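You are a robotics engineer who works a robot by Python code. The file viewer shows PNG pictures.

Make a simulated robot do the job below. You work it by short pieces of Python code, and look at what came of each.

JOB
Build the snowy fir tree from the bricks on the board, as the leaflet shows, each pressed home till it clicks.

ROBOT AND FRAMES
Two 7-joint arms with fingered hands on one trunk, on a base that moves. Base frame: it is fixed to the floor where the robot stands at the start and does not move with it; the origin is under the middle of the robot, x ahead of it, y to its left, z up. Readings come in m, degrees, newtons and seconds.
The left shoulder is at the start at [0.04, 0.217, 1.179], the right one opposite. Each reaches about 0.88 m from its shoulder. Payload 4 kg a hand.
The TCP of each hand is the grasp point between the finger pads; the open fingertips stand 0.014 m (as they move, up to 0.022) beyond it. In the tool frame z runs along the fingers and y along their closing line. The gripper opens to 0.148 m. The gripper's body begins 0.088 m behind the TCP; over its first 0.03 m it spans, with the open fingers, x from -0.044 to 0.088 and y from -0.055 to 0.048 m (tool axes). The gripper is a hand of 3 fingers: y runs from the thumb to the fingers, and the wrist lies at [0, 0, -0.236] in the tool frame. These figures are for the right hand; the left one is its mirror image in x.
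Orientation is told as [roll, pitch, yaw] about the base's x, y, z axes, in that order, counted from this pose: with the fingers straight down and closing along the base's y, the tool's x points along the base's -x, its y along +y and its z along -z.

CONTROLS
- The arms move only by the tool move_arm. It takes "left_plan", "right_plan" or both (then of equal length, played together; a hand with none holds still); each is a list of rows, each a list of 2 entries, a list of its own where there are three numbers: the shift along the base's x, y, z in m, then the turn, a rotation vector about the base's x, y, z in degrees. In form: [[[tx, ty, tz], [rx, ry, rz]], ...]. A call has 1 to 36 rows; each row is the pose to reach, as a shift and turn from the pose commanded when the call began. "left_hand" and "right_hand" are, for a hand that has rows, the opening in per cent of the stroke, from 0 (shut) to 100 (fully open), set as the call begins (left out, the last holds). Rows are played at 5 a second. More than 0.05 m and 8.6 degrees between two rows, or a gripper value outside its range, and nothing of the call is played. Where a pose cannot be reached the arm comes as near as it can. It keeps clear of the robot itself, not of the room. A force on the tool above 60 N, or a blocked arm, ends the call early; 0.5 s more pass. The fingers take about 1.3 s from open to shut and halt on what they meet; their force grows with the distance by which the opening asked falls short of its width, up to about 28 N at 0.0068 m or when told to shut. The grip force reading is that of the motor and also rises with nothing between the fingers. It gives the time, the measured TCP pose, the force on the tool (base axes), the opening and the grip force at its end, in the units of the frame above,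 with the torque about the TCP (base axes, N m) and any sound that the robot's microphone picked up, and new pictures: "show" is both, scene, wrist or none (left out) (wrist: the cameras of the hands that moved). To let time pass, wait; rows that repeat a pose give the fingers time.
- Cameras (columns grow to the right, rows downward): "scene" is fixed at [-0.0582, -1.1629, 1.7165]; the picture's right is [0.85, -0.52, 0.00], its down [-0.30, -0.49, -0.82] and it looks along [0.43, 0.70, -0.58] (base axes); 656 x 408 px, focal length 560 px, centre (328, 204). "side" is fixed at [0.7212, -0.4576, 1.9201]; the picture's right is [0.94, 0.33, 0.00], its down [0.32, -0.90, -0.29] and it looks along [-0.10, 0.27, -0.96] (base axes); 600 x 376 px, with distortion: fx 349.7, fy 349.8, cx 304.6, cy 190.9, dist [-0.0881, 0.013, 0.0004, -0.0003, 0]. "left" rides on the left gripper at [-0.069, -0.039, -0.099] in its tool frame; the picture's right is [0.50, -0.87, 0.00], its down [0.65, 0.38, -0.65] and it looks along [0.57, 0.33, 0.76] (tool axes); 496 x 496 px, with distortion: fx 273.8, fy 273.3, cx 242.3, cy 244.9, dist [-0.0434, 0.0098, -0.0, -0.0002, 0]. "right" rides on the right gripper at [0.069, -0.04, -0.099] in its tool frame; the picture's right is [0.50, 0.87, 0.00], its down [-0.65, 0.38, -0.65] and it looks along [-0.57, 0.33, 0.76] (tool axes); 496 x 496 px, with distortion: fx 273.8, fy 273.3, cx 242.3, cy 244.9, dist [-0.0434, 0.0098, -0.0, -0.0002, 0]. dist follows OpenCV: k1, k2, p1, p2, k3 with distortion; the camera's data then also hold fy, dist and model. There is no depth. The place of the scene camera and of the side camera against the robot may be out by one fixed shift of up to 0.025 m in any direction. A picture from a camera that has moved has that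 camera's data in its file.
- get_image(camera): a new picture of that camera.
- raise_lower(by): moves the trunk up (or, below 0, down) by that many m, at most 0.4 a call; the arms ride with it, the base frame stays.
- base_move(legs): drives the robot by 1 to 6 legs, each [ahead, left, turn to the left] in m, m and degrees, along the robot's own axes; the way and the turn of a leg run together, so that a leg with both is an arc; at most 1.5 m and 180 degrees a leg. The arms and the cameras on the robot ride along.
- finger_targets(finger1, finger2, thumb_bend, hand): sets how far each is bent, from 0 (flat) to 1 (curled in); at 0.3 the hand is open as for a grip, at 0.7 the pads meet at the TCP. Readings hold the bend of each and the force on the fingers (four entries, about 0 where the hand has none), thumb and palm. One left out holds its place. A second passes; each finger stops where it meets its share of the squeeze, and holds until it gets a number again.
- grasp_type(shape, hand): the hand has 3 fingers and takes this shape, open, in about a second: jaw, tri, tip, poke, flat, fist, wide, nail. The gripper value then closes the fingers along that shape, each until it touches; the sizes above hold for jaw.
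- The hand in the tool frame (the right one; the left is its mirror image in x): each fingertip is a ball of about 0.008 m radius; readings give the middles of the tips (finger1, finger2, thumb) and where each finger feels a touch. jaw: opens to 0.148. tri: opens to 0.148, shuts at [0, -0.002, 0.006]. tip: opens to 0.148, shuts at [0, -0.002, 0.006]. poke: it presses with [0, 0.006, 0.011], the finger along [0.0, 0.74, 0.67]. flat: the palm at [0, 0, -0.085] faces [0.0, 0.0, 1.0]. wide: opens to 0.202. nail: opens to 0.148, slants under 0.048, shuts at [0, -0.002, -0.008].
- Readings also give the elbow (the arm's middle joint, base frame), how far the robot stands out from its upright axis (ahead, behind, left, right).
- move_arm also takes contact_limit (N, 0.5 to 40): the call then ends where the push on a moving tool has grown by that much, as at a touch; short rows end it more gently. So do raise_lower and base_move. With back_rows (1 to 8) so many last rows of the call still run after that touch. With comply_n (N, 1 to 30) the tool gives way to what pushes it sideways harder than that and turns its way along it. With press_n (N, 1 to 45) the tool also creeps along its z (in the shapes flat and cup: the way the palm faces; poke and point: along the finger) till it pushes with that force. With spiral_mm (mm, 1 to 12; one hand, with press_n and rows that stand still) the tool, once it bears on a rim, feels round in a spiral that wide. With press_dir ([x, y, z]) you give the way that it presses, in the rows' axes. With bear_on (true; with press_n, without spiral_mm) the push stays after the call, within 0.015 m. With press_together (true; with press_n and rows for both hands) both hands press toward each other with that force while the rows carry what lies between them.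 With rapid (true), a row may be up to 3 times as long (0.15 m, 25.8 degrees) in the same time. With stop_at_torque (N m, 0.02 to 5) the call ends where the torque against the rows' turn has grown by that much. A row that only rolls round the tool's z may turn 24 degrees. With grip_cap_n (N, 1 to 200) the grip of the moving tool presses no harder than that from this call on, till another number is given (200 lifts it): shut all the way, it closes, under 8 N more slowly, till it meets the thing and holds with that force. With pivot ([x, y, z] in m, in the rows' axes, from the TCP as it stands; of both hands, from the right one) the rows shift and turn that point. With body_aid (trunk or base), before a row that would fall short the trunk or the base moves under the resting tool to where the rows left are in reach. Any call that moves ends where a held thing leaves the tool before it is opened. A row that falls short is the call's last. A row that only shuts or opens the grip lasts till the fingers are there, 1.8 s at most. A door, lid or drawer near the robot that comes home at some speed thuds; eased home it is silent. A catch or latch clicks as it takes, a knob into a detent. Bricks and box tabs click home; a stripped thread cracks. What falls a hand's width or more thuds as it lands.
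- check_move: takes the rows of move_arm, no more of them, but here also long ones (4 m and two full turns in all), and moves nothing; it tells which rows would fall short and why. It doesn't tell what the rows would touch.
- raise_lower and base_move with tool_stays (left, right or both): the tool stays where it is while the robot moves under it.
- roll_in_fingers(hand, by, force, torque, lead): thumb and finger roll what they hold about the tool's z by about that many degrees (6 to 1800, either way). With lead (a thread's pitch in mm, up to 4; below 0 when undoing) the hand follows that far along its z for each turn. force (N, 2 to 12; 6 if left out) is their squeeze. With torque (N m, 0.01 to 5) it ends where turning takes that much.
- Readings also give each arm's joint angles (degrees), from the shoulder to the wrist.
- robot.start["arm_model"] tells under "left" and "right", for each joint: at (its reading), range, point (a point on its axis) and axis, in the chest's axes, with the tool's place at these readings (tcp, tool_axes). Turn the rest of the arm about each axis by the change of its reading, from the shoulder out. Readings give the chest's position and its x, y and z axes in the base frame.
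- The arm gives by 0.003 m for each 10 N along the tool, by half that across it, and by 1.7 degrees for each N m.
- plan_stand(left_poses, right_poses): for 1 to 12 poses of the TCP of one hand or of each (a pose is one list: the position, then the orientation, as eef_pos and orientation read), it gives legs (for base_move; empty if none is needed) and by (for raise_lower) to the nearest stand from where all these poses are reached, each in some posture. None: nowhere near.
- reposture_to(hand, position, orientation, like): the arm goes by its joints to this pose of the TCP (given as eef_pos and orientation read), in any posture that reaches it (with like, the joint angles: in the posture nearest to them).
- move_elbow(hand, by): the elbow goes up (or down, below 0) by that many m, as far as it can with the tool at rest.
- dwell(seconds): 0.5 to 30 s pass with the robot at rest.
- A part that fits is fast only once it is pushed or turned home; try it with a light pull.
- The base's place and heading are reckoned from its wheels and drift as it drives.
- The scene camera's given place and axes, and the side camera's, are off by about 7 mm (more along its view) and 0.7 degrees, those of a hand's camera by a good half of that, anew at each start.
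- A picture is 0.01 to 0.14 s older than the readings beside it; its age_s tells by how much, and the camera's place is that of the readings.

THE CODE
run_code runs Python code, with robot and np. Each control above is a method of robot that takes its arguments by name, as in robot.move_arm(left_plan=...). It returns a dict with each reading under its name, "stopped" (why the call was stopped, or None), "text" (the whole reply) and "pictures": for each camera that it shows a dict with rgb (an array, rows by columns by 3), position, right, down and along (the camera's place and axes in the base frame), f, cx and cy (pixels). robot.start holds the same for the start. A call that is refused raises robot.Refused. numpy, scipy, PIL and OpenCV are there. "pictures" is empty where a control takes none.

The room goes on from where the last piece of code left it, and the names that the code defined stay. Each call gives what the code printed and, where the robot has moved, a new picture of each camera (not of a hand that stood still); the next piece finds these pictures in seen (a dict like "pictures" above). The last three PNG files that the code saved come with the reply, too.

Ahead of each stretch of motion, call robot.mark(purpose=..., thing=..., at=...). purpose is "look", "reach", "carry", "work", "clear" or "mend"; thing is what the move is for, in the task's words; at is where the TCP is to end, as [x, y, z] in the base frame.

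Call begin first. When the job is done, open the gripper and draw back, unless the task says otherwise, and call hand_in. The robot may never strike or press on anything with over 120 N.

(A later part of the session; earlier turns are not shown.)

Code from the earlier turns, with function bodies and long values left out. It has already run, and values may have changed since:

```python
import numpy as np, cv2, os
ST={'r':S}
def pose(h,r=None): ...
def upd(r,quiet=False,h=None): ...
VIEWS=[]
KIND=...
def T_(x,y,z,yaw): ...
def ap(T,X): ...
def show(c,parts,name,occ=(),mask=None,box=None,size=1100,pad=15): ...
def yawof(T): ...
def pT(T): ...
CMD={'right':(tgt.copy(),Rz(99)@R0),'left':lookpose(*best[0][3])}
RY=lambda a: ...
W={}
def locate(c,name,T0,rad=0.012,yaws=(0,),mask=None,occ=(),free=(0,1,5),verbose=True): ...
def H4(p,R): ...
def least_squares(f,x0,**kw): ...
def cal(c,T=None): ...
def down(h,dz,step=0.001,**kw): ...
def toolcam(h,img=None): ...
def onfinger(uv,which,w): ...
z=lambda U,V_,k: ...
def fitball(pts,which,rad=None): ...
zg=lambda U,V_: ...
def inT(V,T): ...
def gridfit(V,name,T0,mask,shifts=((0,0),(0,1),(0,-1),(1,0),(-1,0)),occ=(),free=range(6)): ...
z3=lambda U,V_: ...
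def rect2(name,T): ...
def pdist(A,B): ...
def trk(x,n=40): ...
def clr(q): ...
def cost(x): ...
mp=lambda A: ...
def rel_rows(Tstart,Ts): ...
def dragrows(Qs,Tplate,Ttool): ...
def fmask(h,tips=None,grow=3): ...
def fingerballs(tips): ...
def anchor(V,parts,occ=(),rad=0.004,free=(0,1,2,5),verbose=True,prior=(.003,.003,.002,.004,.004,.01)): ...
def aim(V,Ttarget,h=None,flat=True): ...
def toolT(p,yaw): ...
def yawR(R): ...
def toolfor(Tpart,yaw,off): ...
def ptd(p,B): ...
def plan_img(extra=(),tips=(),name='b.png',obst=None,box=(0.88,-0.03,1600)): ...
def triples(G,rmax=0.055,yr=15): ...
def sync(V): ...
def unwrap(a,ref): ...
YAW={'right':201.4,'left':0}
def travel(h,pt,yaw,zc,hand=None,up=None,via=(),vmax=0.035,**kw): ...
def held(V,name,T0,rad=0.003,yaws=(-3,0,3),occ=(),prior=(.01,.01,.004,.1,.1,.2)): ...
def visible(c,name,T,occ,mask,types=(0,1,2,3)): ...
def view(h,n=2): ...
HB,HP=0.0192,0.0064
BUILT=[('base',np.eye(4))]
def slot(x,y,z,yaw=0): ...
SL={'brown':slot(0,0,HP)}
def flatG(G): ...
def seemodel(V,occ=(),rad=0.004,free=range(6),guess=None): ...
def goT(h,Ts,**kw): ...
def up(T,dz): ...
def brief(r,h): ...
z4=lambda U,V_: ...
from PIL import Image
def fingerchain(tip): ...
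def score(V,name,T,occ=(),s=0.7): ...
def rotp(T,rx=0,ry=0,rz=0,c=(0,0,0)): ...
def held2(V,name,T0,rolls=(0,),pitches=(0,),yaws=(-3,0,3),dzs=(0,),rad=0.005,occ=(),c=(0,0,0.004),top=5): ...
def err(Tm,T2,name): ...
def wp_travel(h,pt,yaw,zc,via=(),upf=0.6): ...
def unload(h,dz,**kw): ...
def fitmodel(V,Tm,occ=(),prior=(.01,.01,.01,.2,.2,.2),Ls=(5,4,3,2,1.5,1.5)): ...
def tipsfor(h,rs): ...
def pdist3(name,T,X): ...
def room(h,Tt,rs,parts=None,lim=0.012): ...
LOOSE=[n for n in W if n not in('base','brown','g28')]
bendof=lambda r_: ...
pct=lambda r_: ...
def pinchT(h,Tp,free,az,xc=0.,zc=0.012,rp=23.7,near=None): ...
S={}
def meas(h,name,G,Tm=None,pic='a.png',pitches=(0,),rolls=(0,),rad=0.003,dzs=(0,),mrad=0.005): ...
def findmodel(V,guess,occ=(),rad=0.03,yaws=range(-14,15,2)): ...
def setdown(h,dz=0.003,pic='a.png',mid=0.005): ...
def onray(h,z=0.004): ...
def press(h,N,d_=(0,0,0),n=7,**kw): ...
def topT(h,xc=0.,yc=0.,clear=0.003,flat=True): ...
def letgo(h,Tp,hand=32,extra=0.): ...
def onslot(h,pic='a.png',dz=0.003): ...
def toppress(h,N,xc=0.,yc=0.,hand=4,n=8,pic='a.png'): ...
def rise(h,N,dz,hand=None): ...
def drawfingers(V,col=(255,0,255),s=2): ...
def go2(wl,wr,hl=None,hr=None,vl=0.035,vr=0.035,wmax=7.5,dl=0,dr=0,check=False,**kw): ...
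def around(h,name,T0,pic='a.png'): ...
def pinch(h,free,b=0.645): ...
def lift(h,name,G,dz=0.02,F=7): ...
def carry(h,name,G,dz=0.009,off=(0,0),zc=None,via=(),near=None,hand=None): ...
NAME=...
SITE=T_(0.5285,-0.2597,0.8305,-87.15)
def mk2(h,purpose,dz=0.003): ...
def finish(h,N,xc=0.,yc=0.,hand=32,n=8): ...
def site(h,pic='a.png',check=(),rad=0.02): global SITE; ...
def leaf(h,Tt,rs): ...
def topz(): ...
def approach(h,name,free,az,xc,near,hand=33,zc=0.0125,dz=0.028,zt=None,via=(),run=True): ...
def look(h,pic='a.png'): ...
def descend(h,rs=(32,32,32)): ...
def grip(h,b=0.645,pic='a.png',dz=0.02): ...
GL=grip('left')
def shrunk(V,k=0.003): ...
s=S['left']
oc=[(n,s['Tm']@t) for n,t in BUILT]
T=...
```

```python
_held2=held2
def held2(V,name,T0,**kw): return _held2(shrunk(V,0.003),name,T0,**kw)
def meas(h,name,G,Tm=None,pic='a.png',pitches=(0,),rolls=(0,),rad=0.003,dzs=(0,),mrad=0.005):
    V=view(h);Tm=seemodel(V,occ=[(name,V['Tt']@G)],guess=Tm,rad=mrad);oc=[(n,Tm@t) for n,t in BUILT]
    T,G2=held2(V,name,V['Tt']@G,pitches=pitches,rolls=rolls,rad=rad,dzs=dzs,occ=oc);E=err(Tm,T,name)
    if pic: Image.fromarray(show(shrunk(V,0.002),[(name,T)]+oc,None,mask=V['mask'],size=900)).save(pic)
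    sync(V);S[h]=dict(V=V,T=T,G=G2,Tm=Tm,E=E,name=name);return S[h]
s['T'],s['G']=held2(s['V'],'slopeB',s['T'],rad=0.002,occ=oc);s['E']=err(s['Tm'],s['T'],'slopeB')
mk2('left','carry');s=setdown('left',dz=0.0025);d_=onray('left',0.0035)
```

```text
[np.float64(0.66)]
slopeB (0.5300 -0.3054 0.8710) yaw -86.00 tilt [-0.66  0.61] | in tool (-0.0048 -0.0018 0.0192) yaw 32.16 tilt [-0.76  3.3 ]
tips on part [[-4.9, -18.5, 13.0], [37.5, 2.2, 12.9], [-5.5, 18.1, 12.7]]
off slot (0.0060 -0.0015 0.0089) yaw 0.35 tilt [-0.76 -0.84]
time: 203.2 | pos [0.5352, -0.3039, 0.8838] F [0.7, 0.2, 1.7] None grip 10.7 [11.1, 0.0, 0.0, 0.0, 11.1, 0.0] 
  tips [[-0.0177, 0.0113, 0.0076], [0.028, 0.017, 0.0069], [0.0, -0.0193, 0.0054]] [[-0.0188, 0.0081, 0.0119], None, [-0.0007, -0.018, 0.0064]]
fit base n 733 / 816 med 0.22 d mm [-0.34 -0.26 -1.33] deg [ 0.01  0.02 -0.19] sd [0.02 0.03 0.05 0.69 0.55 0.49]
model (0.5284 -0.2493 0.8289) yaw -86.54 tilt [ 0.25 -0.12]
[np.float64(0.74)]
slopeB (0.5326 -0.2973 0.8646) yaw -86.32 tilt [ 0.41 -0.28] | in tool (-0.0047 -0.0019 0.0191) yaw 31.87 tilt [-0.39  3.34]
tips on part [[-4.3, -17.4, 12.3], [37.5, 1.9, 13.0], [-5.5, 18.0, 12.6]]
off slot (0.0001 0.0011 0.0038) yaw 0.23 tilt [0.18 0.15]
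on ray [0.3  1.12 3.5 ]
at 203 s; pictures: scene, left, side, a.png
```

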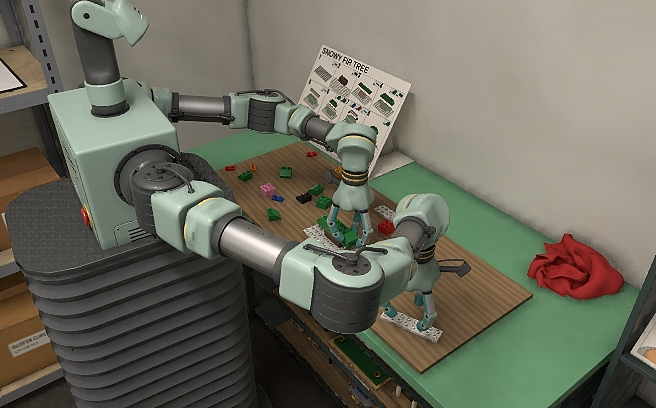

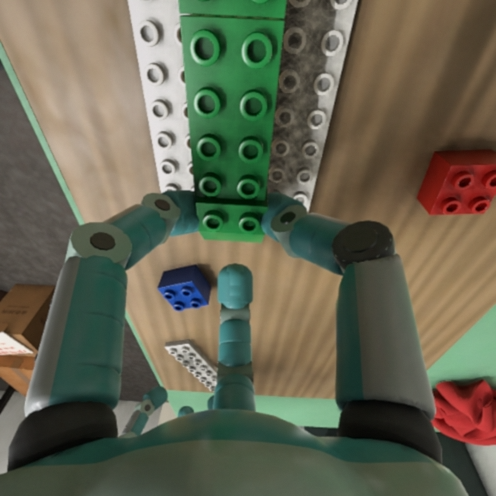

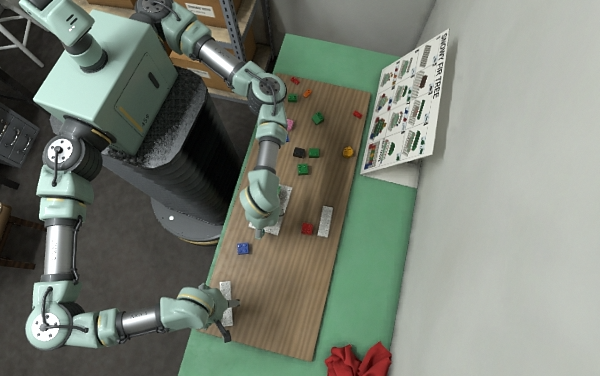

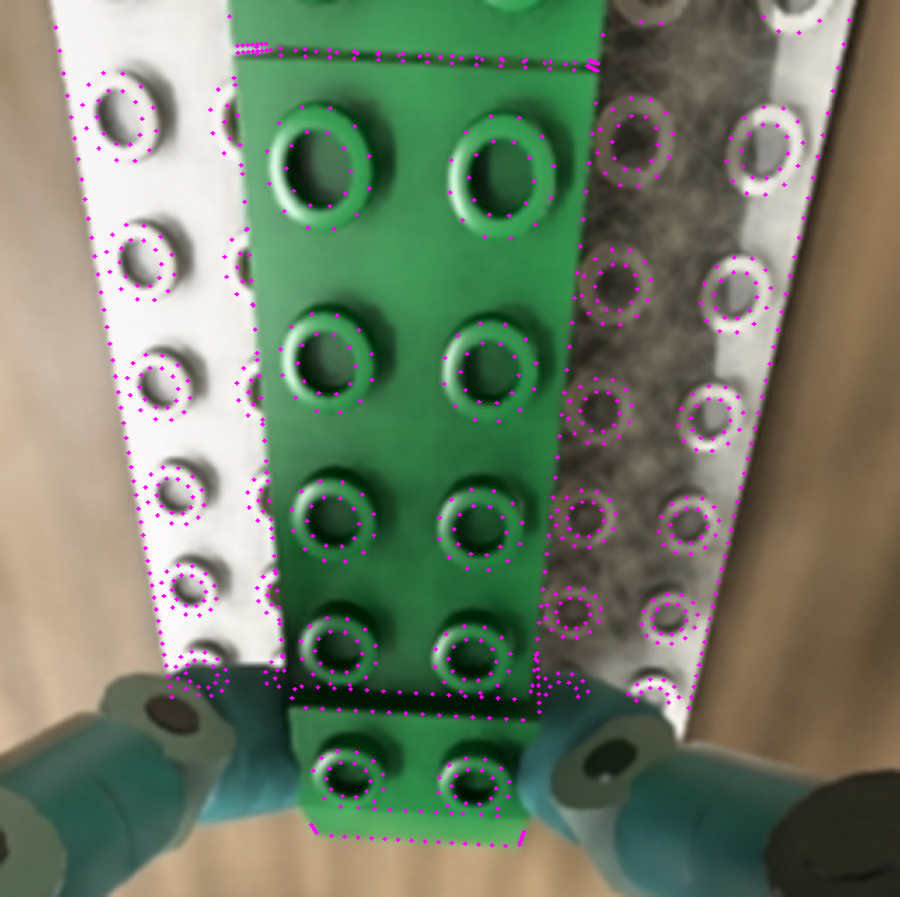

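```python
def nudge(h,d_,dz=-0.002,pic='a.png'):
    s=S[h];d_=np.array(d_);ry=-yawof(s['E'])
    rows=[[list(map(float,d_*f+[0,0,z])),[0,0,float(ry*f)]] for f,z in((0.8,0.0004),(1,0),(1,dz))]
    r=robot.move_arm(**{h+'_plan':rows});upd(r,True);brief(r,h);return meas(h,s['name'],s['G'],Tm=s['Tm'],pic=pic,rad=0.002,mrad=0.003)
s=nudge('left',d_,pic=None)
```

```text
time: 204.4 | pos [0.5322, -0.3034, 0.8853] F [-0.4, 0.4, 4.3] None grip 4.5 [4.2, 0.1, 0.0, 0.0, 4.1, 0.1] 
  tips [[-0.0177, 0.0113, 0.0076], [0.028, 0.017, 0.0069], [-0.0003, -0.021, 0.0059]] [[-0.0169, 0.0091, 0.0065], None, [-0.0009, -0.0181, 0.0057]]
fit base n 719 / 800 med 0.25 d mm [-0.12  0.09  1.38] deg [-0.03 -0.08 -0.08] sd [0.02 0.03 0.06 0.71 0.55 0.49]
model (0.5291 -0.2507 0.8303) yaw -86.62 tilt [ 0.17 -0.09]
[np.float64(0.73)]
slopeB (0.5329 -0.2987 0.8654) yaw -86.06 tilt [ 0.21 -0.23] | in tool (-0.0048 -0.0020 0.0185) yaw 31.64 tilt [-0.46  3.34]
tips on part [[-4.3, -17.5, 11.7], [37.6, 1.7, 12.4], [-6.5, 19.2, 11.4]]
off slot (0.0001 0.0009 0.0032) yaw 0.56 tilt [0.14 0.03]
at 204 s; pictures: scene, side
```

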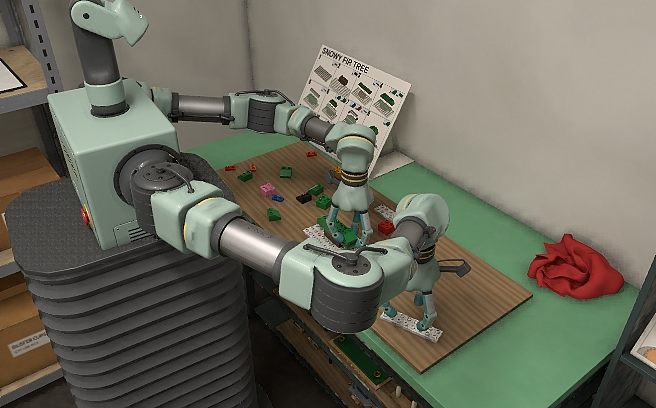

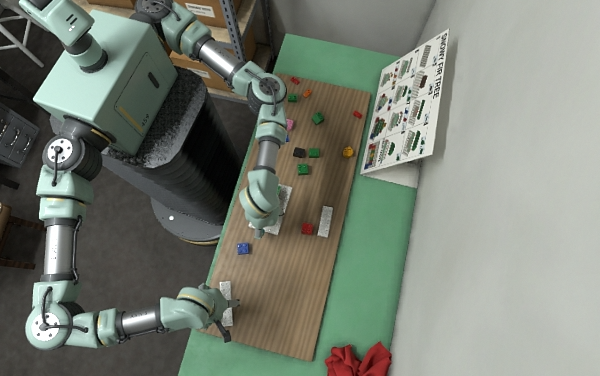

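```python
def toppress(h,N,xc=0.,yc=0.,hand=4,n=9,pic='a.png'):
    s=S[h];t=KIND[s['name']][0];H=(HP if t=='p' else HB)+0.004
    Tp=H4(ap(s['Tm']@SL[s['name']],np.array([[xc,yc,H+s['E'][2,3]+0.014+0.008]]))[0],RY(yawR(s['V']['Tt'][:3,:3])))
    r=goT(h,[Tp],hand=hand,quiet=True,nmin=3);brief(r,h)
    rows=[[[0,0,-0.002],[0,0,0]]]*n
    r=robot.move_arm(**{h+'_plan':rows},press_n=N,press_dir=[0,0,-1]);upd(r,True);brief(r,h);CMD[h]=pose(h);return r
def finish(h,N,xc=0.,yc=0.,hand=32,n=9,tol=0.0016):
    Tp=topT(h,xc,yc,clear=0.007);robot.mark(purpose='work',thing=NAME[S[h]['name']],at=[float(x) for x in Tp[:3,3]])
    r=letgo(h,Tp,hand=hand);s=onslot(h,pic=None)
    E=s['E']
    if np.hypot(*E[:2,3])>tol or abs(yawof(E))>3 or E[2,2]<np.cos(np.radians(5)) or max(r[h+'_finger forces'])>1:
        print('NOT SEATED');show(s['V'],[(s['name'],s['T'])],'a.png',mask=s['V']['mask'],pad=80);return None
    r=toppress(h,N,xc,yc,n=n);return r
def onslot(h,pic='a.png',dz=0.003):
    s=S[h];V=view(h);Tm=seemodel(V,occ=[(s['name'],up(s['Tm']@SL[s['name']],dz))],guess=s['Tm']);oc=[(n,Tm@t) for n,t in BUILT]
    T,G=held2(V,s['name'],up(Tm@SL[s['name']],dz),rad=0.002,yaws=(0,),dzs=(0,),occ=oc);E=err(Tm,T,s['name'])
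    if pic: Image.fromarray(show(V,[(s['name'],T)]+oc,None,mask=V['mask'],size=900)).save(pic)
    sync(V);S[h]=dict(V=V,T=T,G=G,Tm=Tm,E=E,name=s['name']);return S[h]
def done(h,r,dz=0.018,check=()):
    name=S[h]['name']
    if r is None or 'click' not in r['text']: print('NO CLICK');return False
    BUILT.append((name,SL[name]));LOOSE.remove(name)
    robot.mark(purpose='clear',thing=NAME[name],at=[float(x) for x in CMD[h][0]+[0,0,dz]])
    rise(h,r[h+'_force'][2],dz);site(h,check=(name,)+tuple(check));return True
r=finish('left',18,-0.0025);done('left',r)
```

```text
time: 207.0 | pos [0.5309, -0.2961, 0.9098] F [0.0, -0.6, -0.1] None grip 0.0 [0.0, 0.0, 0.0, 0.0, 0.0, 0.1] 
  tips [[-0.0281, 0.0168, 0.0065], [0.0266, 0.0164, 0.006], [-0.0001, -0.0325, 0.0049]] 
fit base n 897 / 975 med 0.20 d mm [ 0.17 -0.02  0.11] deg [ 0.06 -0.    0.09] sd [0.02 0.03 0.07 0.65 0.6  0.44]
model (0.5279 -0.2476 0.8304) yaw -86.52 tilt [ 0.17 -0.15]
[np.float64(0.77)]
slopeB (0.5309 -0.2959 0.8650) yaw -86.35 tilt [0.45 1.12] | in tool (0.0019 0.0002 0.0448) yaw 31.95 tilt [-0.97 -0.83]
tips on part [[-15.9, -30.1, 38.6], [30.3, -0.8, 38.2], [-18.2, 26.6, 40.4]]
off slot (0.0003 0.0000 0.0028) yaw 0.17 tilt [-1.25  0.36]
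time: 208.1 | pos [0.5311, -0.2951, 0.9103] F [0.0, -1.0, -0.5] None grip 0.0 [0.0, 0.1, 0.1, 0.0, 0.0, 0.0] 
  tips [[-0.0055, 0.003, 0.003], [0.0058, 0.0025, 0.003], [0.0004, -0.0072, 0.0039]] 
time: 210.6 | heard: click | pos [0.5312, -0.2949, 0.9013] F [-1.3, 1.2, 16.6] [-0.31, 1.81, 16.15] grip 0.0 [7.9, 0.1, 0.1, 0.1, 9.8, 0.0] 
  tips [[-0.0076, 0.0039, 0.0053], [0.0089, 0.0045, 0.0061], [-0.0001, -0.0104, 0.004]] [[-0.0061, 0.0041, 0.0143], None, [-0.0005, -0.0111, 0.0151]]
time: 211.9 | pos [0.5308, -0.295, 0.9196] F [-0.6, -0.3, 1.1] None grip 0.1 [0.1, 0.0, 0.0, 0.0, 0.1, 0.0] 
  tips [[-0.0097, 0.0062, 0.006], [0.0089, 0.0045, 0.0061], [0.0001, -0.0116, 0.006]] 
[0.74, 0.74, 0.74, 0.73] (0.5277 -0.2499 0.8309) yaw -86.69 tilt [ 0.18 -0.14]
slopeB dz mm -0.21 score 0.52
at 212 s; pictures: scene, left, side, a.png
```

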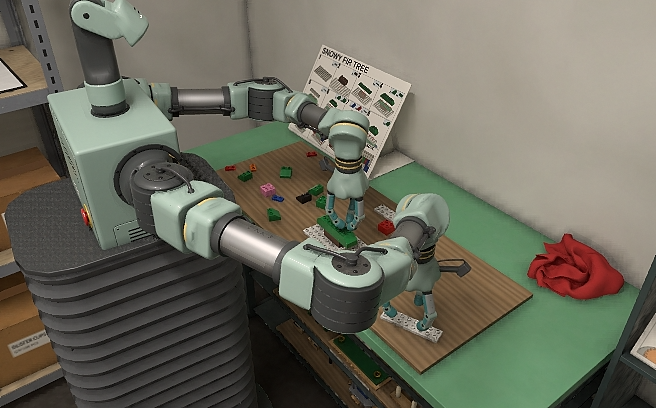

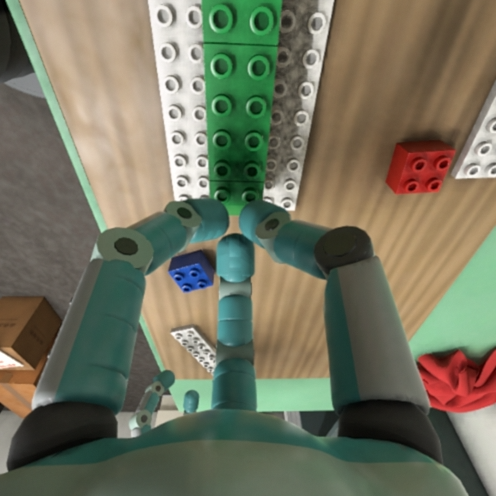

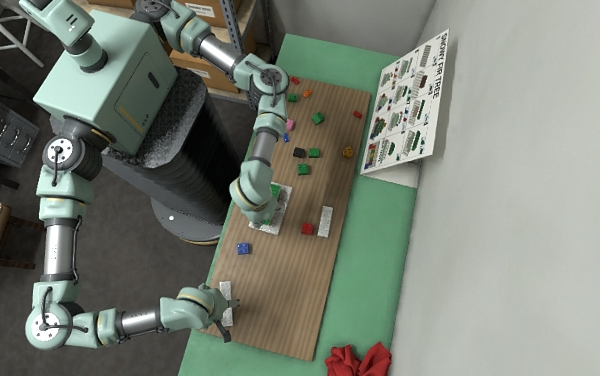

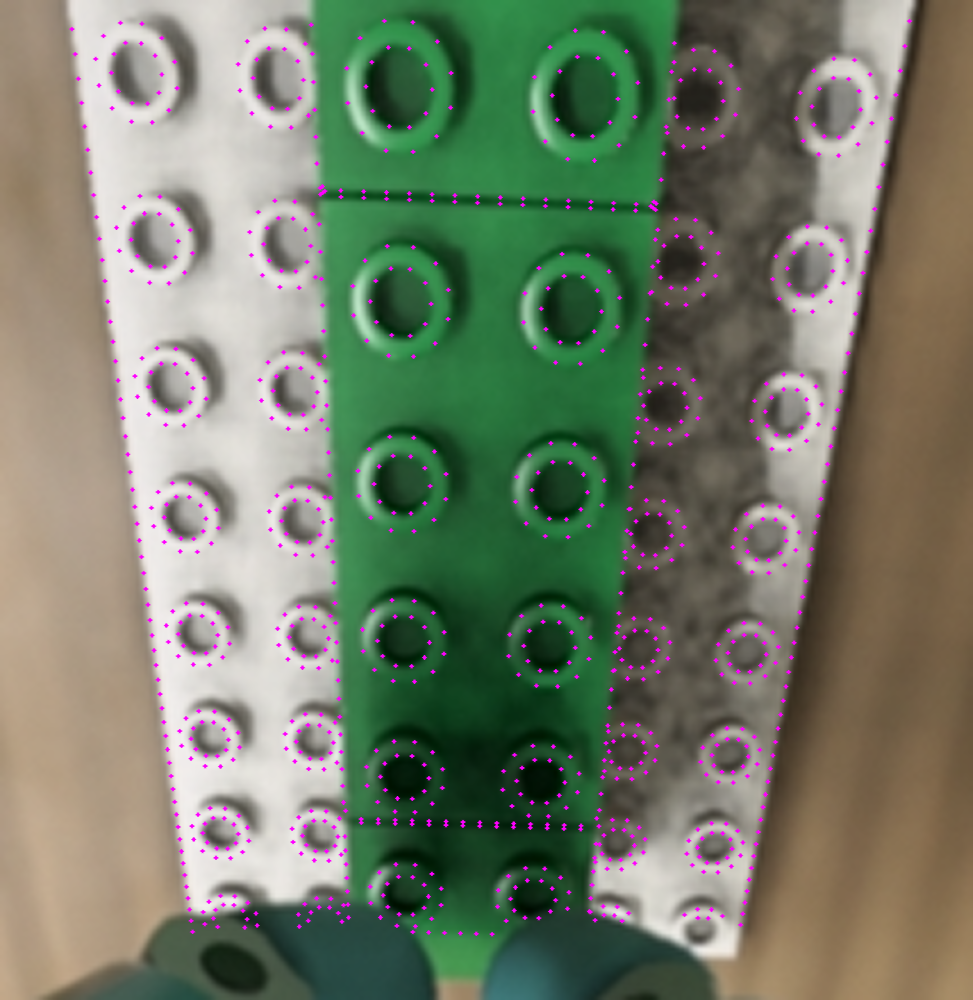

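```python
V=view('right');sync(V)
T=locate(V,'w28',W['w28'],rad=0.006,yaws=(-2,0,2),mask=V['mask'],free=(0,1,2,5));print(pT(T),pT(inT(V,T)),score(V,'w28',T));W['w28']=T
robot.mark(purpose='reach',thing='white 2x8 plate',at=[float(x) for x in T[:3,3]+[0,0,0.002]])
r=robot.grasp_type(shape='nail',hand='right');upd(r,True)
Tw=toolfor(T,yawof(T),(0,-0.0085,0.036))
Ta=W['red12a'];pl=Ta[:3,3]+Ta[:3,0]*0.009+[0,0,0.055]
wl=wp_travel('left',pl,158.7,0.925)
r=go2(wl,[(Tw[:3,3],Tw[:3,:3])],hl=35,hr=37,vr=0.003,dr=6);YAW['left']=158.7;YAW['right']=yawof(T)
V=view('right');sync(V);T=locate(V,'w28',T,rad=0.004,yaws=(-1,0,1),mask=V['mask'],free=(0,1,2,5));print(pT(T),pT(inT(V,T)),score(V,'w28',T))
show(V,[('w28',T)],'a.png',mask=V['mask'],pad=60,size=900);
```

```text
fit w28 n 489 / 513 med 0.19 d mm [ 0.69 -0.29  1.28] deg [ 0.    0.   -0.05] sd [0.03 0.03 0.08 0.6 ]
(0.5114 -0.5678 0.8319) yaw 115.73 tilt [-0.08  0.08] (-0.0018 -0.0105 0.0548) yaw -179.86 tilt [-0.66 -0.23] 0.7478133354483764
time: 217.9 | pos [0.4463, 0.2197, 0.8845] F [-0.7, 0.6, 0.9] None grip 0.1 [0.0, 0.0, 0.0, 0.0, 0.1, 0.0] 
  tips [[-0.0289, 0.0171, 0.007], [0.0296, 0.0172, 0.006], [-0.0001, -0.034, 0.0066]] 
time: 217.9 | pos [0.5018, -0.5707, 0.8657] F [-0.2, -0.1, 0.1] None grip 0.0 [0.0, 0.1, 0.0, 0.0, 0.0, 0.0] 
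  tips [[0.0299, 0.0187, -0.0042], [-0.0301, 0.0178, -0.0041], [-0.0008, -0.0346, -0.0044]] 
fit w28 n 516 / 539 med 0.20 d mm [ 0.28 -0.02  0.45] deg [ 0.    0.   -0.01] sd [0.03 0.02 0.07 0.52]
(0.5098 -0.5676 0.8324) yaw 115.72 tilt [-0.08  0.08] (0.0015 -0.0083 0.0347) yaw -179.85 tilt [-0.02  0.02] 0.707702581361916
at 218 s; pictures: scene, right, left, side, a.png
```

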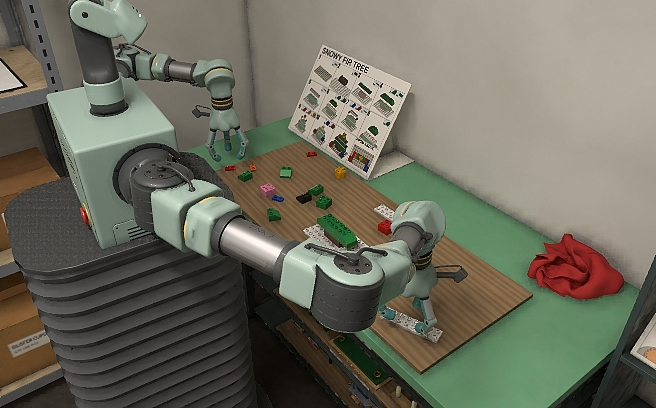

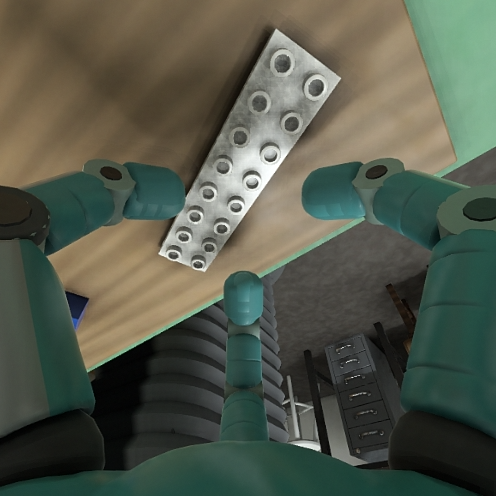

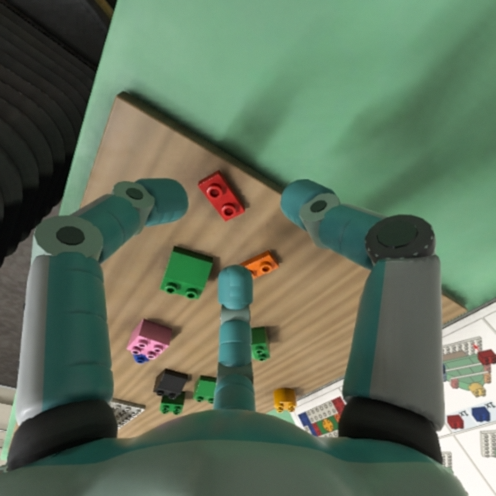

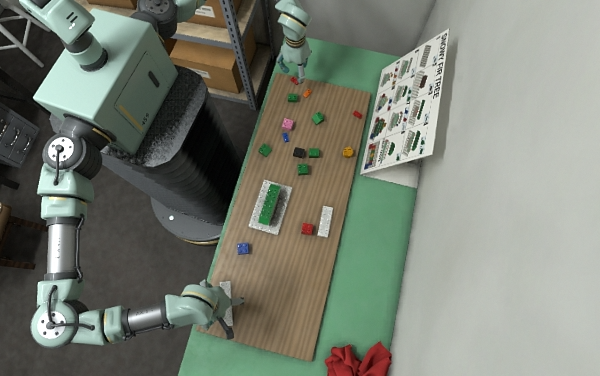

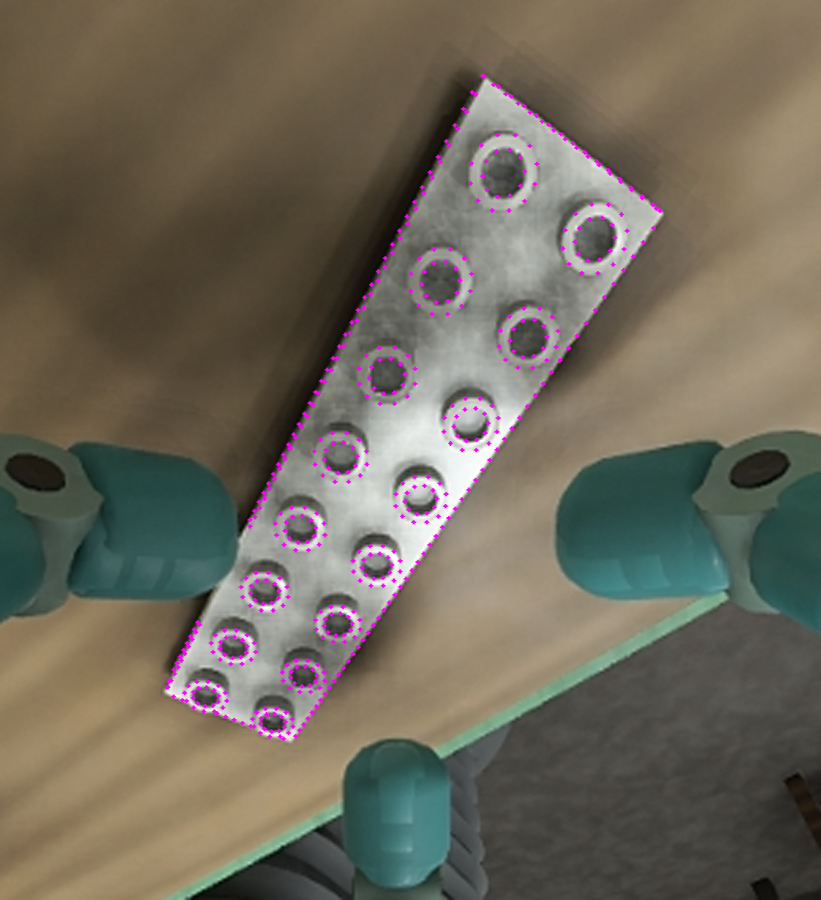

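```python
T=T@T_(0,0,0,180);psi=unwrap(yawof(T)+180,YAW['right'])
Tgo=toolfor(T,psi,(0,-0.0085,0.0065))
robot.mark(purpose='reach',thing='white 2x8 plate',at=[float(x) for x in Tgo[:3,3]-[0,0,0.004]])
r=goT('right',[up(Tgo,0.015),Tgo],vmax=0.011,quiet=True);brief(r,'right')
V,T=around('right','w28',T,pic=None)
if abs(inT(V,T)[1,3]+0.0085)<0.0018 and abs(r['right_force'][2])<2.5:
    r=robot.move_arm(right_plan=[[[0,0,-0.001],[0,0,0]],[[0,0,-0.002],[0,0,0]]]+[[[0,0,-0.003],[0,0,0]]]*3,right_hand=33,press_n=3);upd(r,True);brief(r,'right')
    V,T=around('right','w28',T,pic=None)
    r=robot.move_arm(right_plan=[[[0,0,0],[0,0,0]]]*3,right_hand=24,press_n=3,grip_cap_n=5);upd(r,True);brief(r,'right');print(r['right_width'])
    V=view('right');sync(V);T,G=held2(V,'w28',T,rad=0.003)
    show(V,[('w28',T)],'a.png',mask=V['mask'],pad=60,size=900)
```

```text
time: 219.3 | pos [0.5022, -0.5716, 0.8374] F [0.3, 0.1, -0.7] None grip 0.0 [0.0, 0.1, 0.0, 0.1, 0.1, 0.0] 
  tips [[0.0299, 0.0187, -0.0042], [-0.0301, 0.0178, -0.0041], [-0.0008, -0.0346, -0.0044]] 
fit w28 n 527 / 554 med 0.17 d mm [-0.2  -0.3  -1.07] deg [0.   0.   0.02] sd [0.02 0.02 0.05 0.43]
(0.5108 -0.5674 0.8313) yaw -64.26 tilt [-0.08  0.08] (0.0003 -0.0080 0.0075) yaw -0.32 tilt [0.03 0.03] 0.73
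[[29.5, -26.9, 11.7], [-30.5, -25.6, 11.6], [-0.9, 26.6, 11.9]]
time: 221.0 | pos [0.5016, -0.5723, 0.8314] F [-0.5, 0.2, 2.8] [0.1, 0.03, 1.9] grip 0.1 [1.2, 1.2, 0.1, 0.0, 0.3, 0.0] 
  tips [[0.0284, 0.016, -0.0081], [-0.0275, 0.0165, -0.0076], [0.0001, -0.0323, -0.0077]] [[0.0248, 0.0126, -0.0002], [-0.024, 0.0136, 0.0001], [-0.001, -0.0279, -0.0002]]
fit w28 n 511 / 532 med 0.19 d mm [-0.05  0.13  0.68] deg [ 0.    0.   -0.18] sd [0.02 0.02 0.04 0.43]
(0.5106 -0.5674 0.8320) yaw -64.44 tilt [-0.08  0.08] (0.0001 -0.0079 0.0013) yaw -0.15 tilt [-0.08  0.09] 0.74
[[28.3, -24.0, 9.4], [-27.7, -24.3, 9.0], [0.1, 24.4, 9.0]]
time: 222.0 | pos [0.5018, -0.5723, 0.8346] F [0.1, 0.0, 8.5] [0.46, 0.37, 3.35] grip 4.6 [1.6, 1.5, 0.0, 0.0, 3.2, 0.0] 
  tips [[0.0212, 0.0151, -0.0091], [-0.02, 0.0158, -0.0085], [0.0001, -0.0268, -0.0078]] [[0.0195, 0.01, -0.0021], [-0.019, 0.0093, -0.0019], [0.0003, -0.0225, -0.0005]]
0.0383
[np.float64(0.73)]
w28 (0.5081 -0.5678 0.8324) yaw -64.83 tilt [-0.01 -0.04] | in tool (0.0002 -0.0059 0.0029) yaw 0.19 tilt [ 0.14 -0.13]
tips on part [[21.1, -21.0, 12.0], [-20.1, -21.8, 11.3], [-0.2, 20.8, 10.8]]
at 222 s; pictures: scene, right, side, a.png
```

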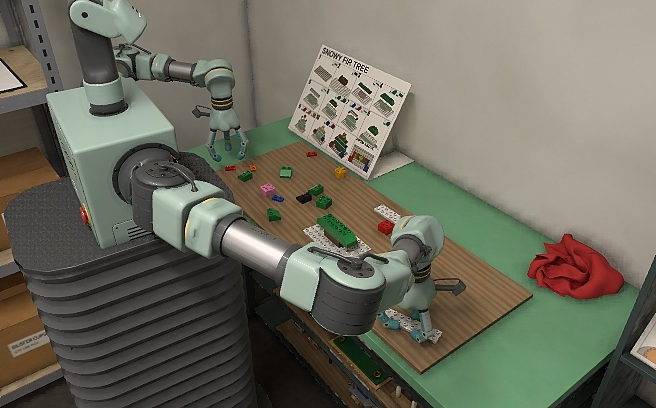

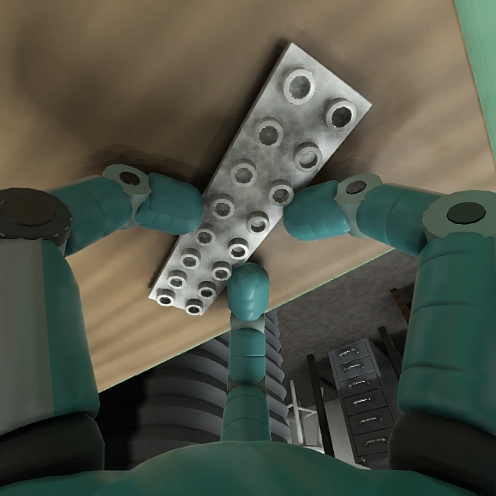

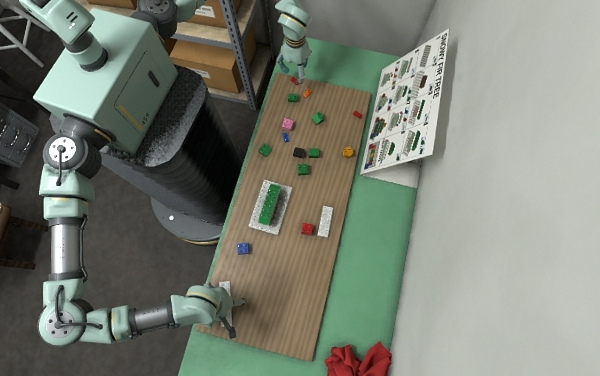

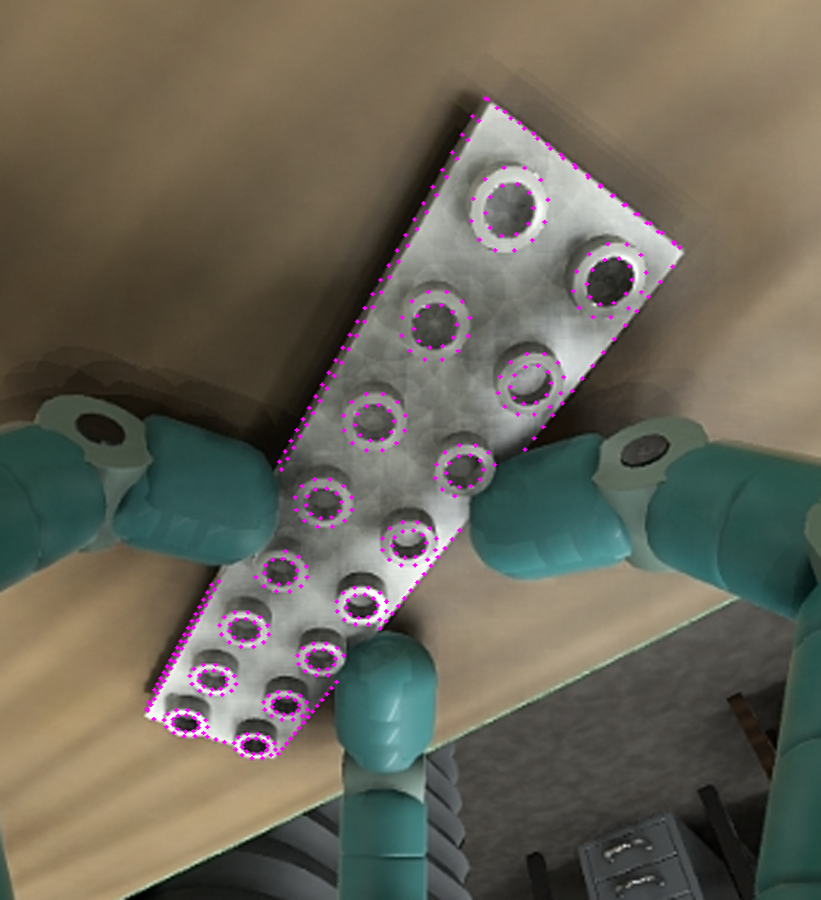

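```python
robot.mark(purpose='carry',thing='white 2x8 plate',at=[float(x) for x in V['Tt'][:3,3]+[0,0,0.015]])
r=goT('right',[up(V['Tt'],0.017)],vmax=0.008,quiet=True);brief(r,'right');print(r['right_width'])
V=view('right');sync(V);T,G2=held2(V,'w28',V['Tt']@G,rolls=(-10,0,10),dzs=(0,-0.004,-0.013),rad=0.007)
show(V,[('w28',T)],'a.png',mask=V['mask'],pad=60,size=900);
```

```text
time: 224.1 | stopped in row 5 (right hand): the held thing left the tool; the commanded pose is now the measured one | pos [0.5019, -0.5726, 0.8473] F [0.1, -0.7, -0.1] None grip 0.1 [0.0, 0.0, 0.0, 0.0, 1.1, 0.1] 
  tips [[0.0223, 0.0128, -0.0089], [-0.0219, 0.0129, -0.0068], [0.0003, -0.0264, -0.0079]] [None, None, [-0.0027, -0.022, 0.0004]]
0.0346
[np.float64(0.72), np.float64(0.72), np.float64(0.71), np.float64(0.31), np.float64(0.22)]
w28 (0.5104 -0.5663 0.8396) yaw -66.52 tilt [-8.43 -4.19] | in tool (0.0001 -0.0077 0.0083) yaw 1.86 tilt [0.28 9.41]
tips on part [[22.7, -16.7, 20.5], [-21.4, -18.6, 18.2], [-0.5, 21.1, 13.0]]
at 224 s; pictures: scene, right, side, a.png
```

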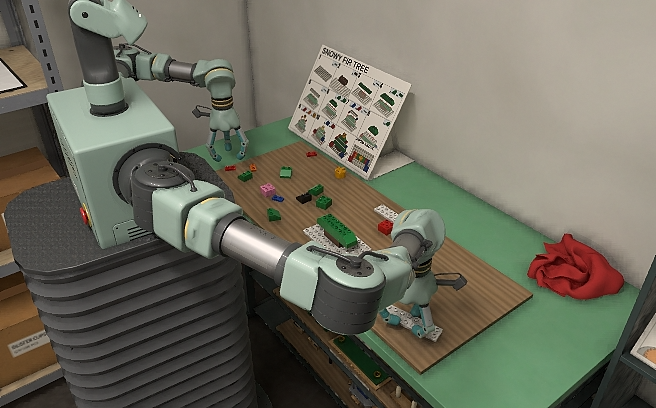

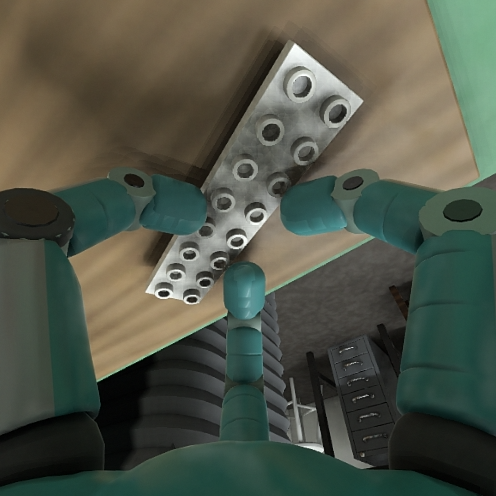

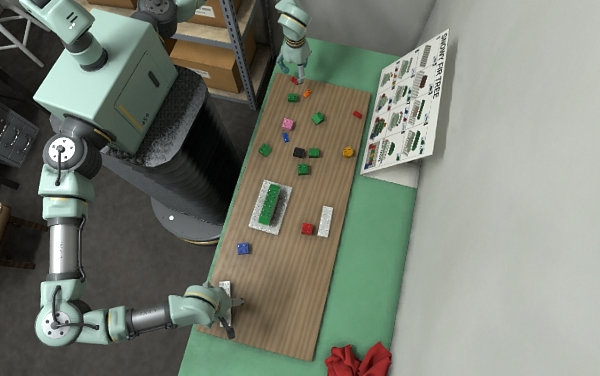

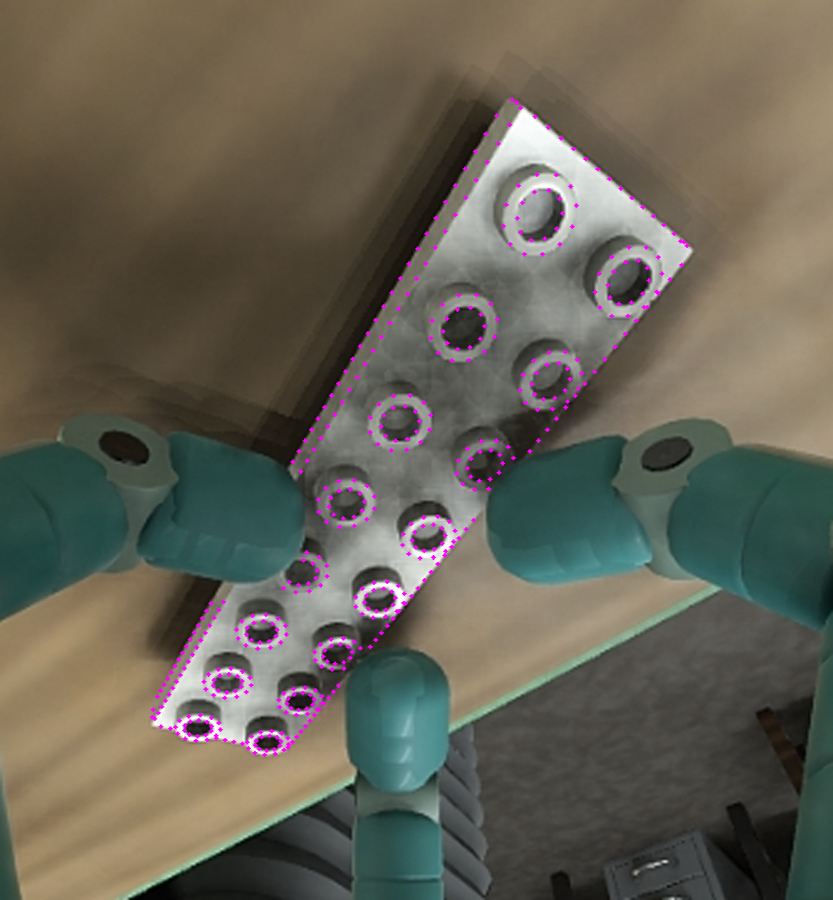

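```python
robot.mark(purpose='mend',thing='white 2x8 plate',at=[0.502,-0.572,0.832])
r=robot.move_arm(right_plan=[[[0,0,-0.002],[0,0,0]],[[0,0,-0.004],[0,0,0]],[[0,0,-0.006],[0,0,0]],[[0,0,-0.009],[0,0,0]],[[0,0,-0.011],[0,0,0]]],right_hand=34);upd(r,True);brief(r,'right')
V=view('right');sync(V);T,G2=held2(V,'w28',T_(T[0,3],T[1,3],0.832,yawof(T)),rolls=(-6,0,6),dzs=(0,0.003),rad=0.009)
show(V,[('w28',T)],'a.png',mask=V['mask'],pad=60,size=900);
```

```text
time: 225.8 | pos [0.501, -0.5711, 0.838] F [0.6, -0.1, 1.5] None grip 0.0 [0.1, 0.0, 0.0, 0.0, 0.1, 0.0] 
  tips [[0.0291, 0.0169, -0.0066], [-0.0286, 0.0174, -0.0072], [0.0, -0.0327, -0.0075]] 
[np.float64(0.73), np.float64(0.73), np.float64(0.73), np.float64(0.73), np.float64(0.73)]
w28 (0.5177 -0.5629 0.8319) yaw -65.37 tilt [ 0.12 -0.02] | in tool (0.0001 -0.0160 0.0065) yaw 0.85 tilt [ 0.12 -0.18]
tips on part [[29.5, -32.5, 13.1], [-28.2, -33.9, 13.5], [-0.4, 16.6, 14.1]]
at 226 s; pictures: scene, right, side, a.png
```

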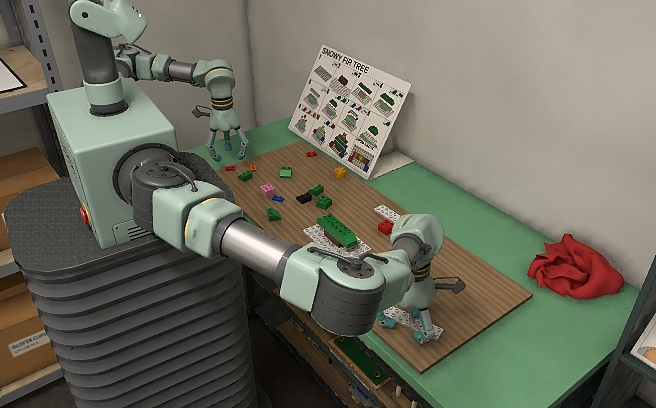

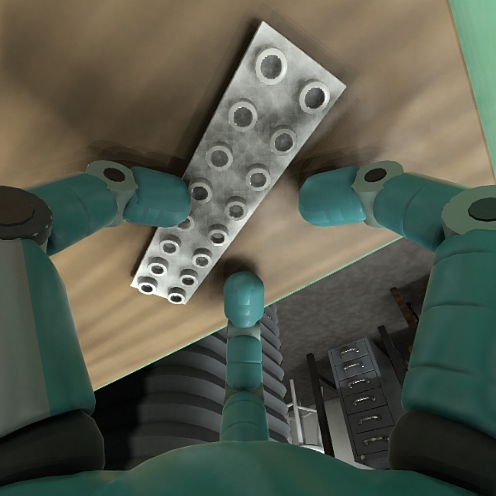

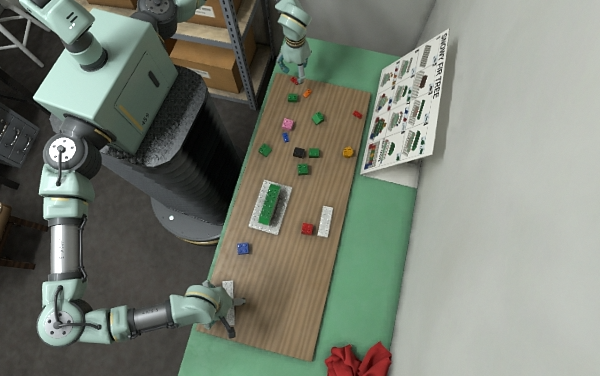

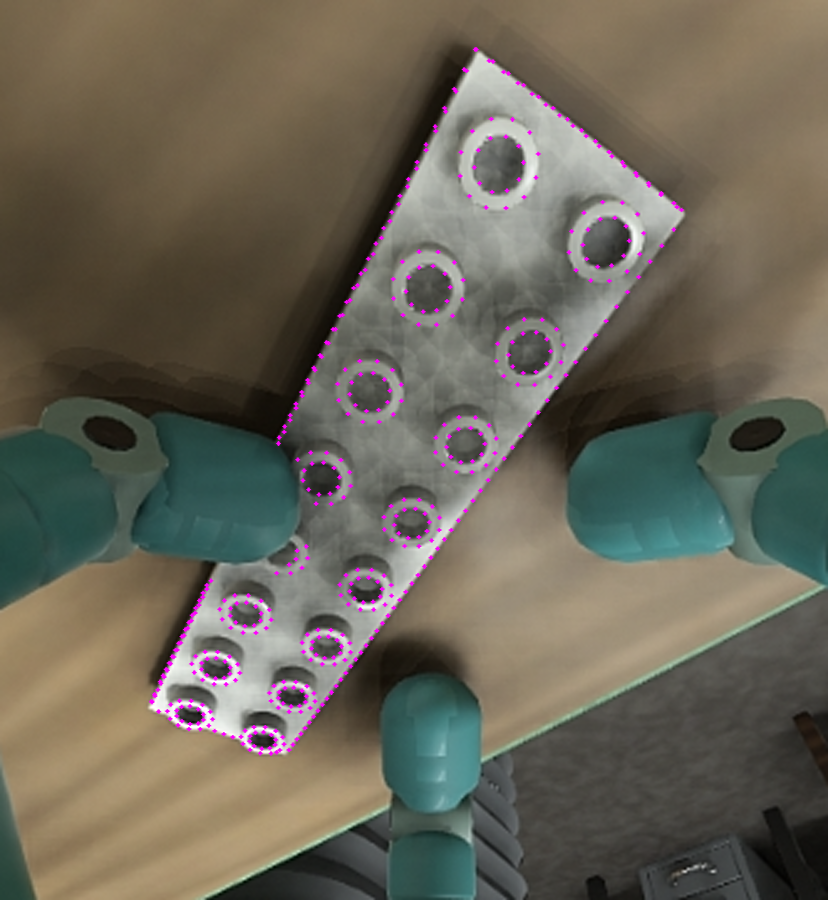

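```python
psi=unwrap(yawof(T)+180,YAW['right'])
T0_=toolfor(T,psi,(0,-0.012,0.0085));T1_=toolfor(T,psi,(0,-0.0078,0.0075));T2_=toolfor(T,psi,(0,-0.0078,0.004))
r=goT('right',[T0_,T1_,T2_],vmax=0.004,quiet=True);brief(r,'right')
V,T=around('right','w28',T,pic=None)
r=robot.move_arm(right_plan=[[[0,0,-0.001],[0,0,0]]]*4,press_n=3);upd(r,True);brief(r,'right')
V,T=around('right','w28',T)
```

```text
time: 227.4 | pos [0.5086, -0.5684, 0.8331] F [0.1, 0.9, 0.3] None grip 0.1 [0.1, 0.0, 0.0, 0.0, 0.0, 0.1] 
  tips [[0.0291, 0.0169, -0.0066], [-0.0286, 0.0174, -0.0072], [0.0, -0.0327, -0.0075]] 
fit w28 n 518 / 540 med 0.17 d mm [-0.24  0.32  0.16] deg [0.   0.   0.14] sd [0.02 0.02 0.04 0.43]
(0.5166 -0.5642 0.8321) yaw -65.22 tilt [ 0.12 -0.02] (-0.0011 -0.0070 0.0040) yaw -0.25 tilt [ 0.14 -0.02] 0.74
[[30.1, -24.0, 10.7], [-27.6, -24.3, 11.1], [1.2, 25.7, 11.5]]
time: 228.3 | pos [0.5091, -0.5677, 0.8328] F [-0.4, 0.5, 4.5] [0.44, -0.14, 3.88] grip 0.1 [0.0, 0.0, 0.0, 0.0, 0.0, 0.0] 
  tips [[0.0291, 0.0169, -0.0066], [-0.0286, 0.0174, -0.0072], [0.0, -0.0327, -0.0075]] 
fit w28 n 514 / 540 med 0.17 d mm [-0.22  0.13 -1.02] deg [ 0.    0.   -0.03] sd [0.02 0.02 0.04 0.43]
(0.5168 -0.5642 0.8310) yaw -65.25 tilt [ 0.12 -0.02] (-0.0005 -0.0066 0.0024) yaw -0.21 tilt [ 0.08 -0.29] 0.73
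[[29.5, -23.6, 9.0], [-28.2, -23.9, 9.5], [0.5, 26.1, 10.1]]
at 228 s; pictures: scene, right, side, a.png
```

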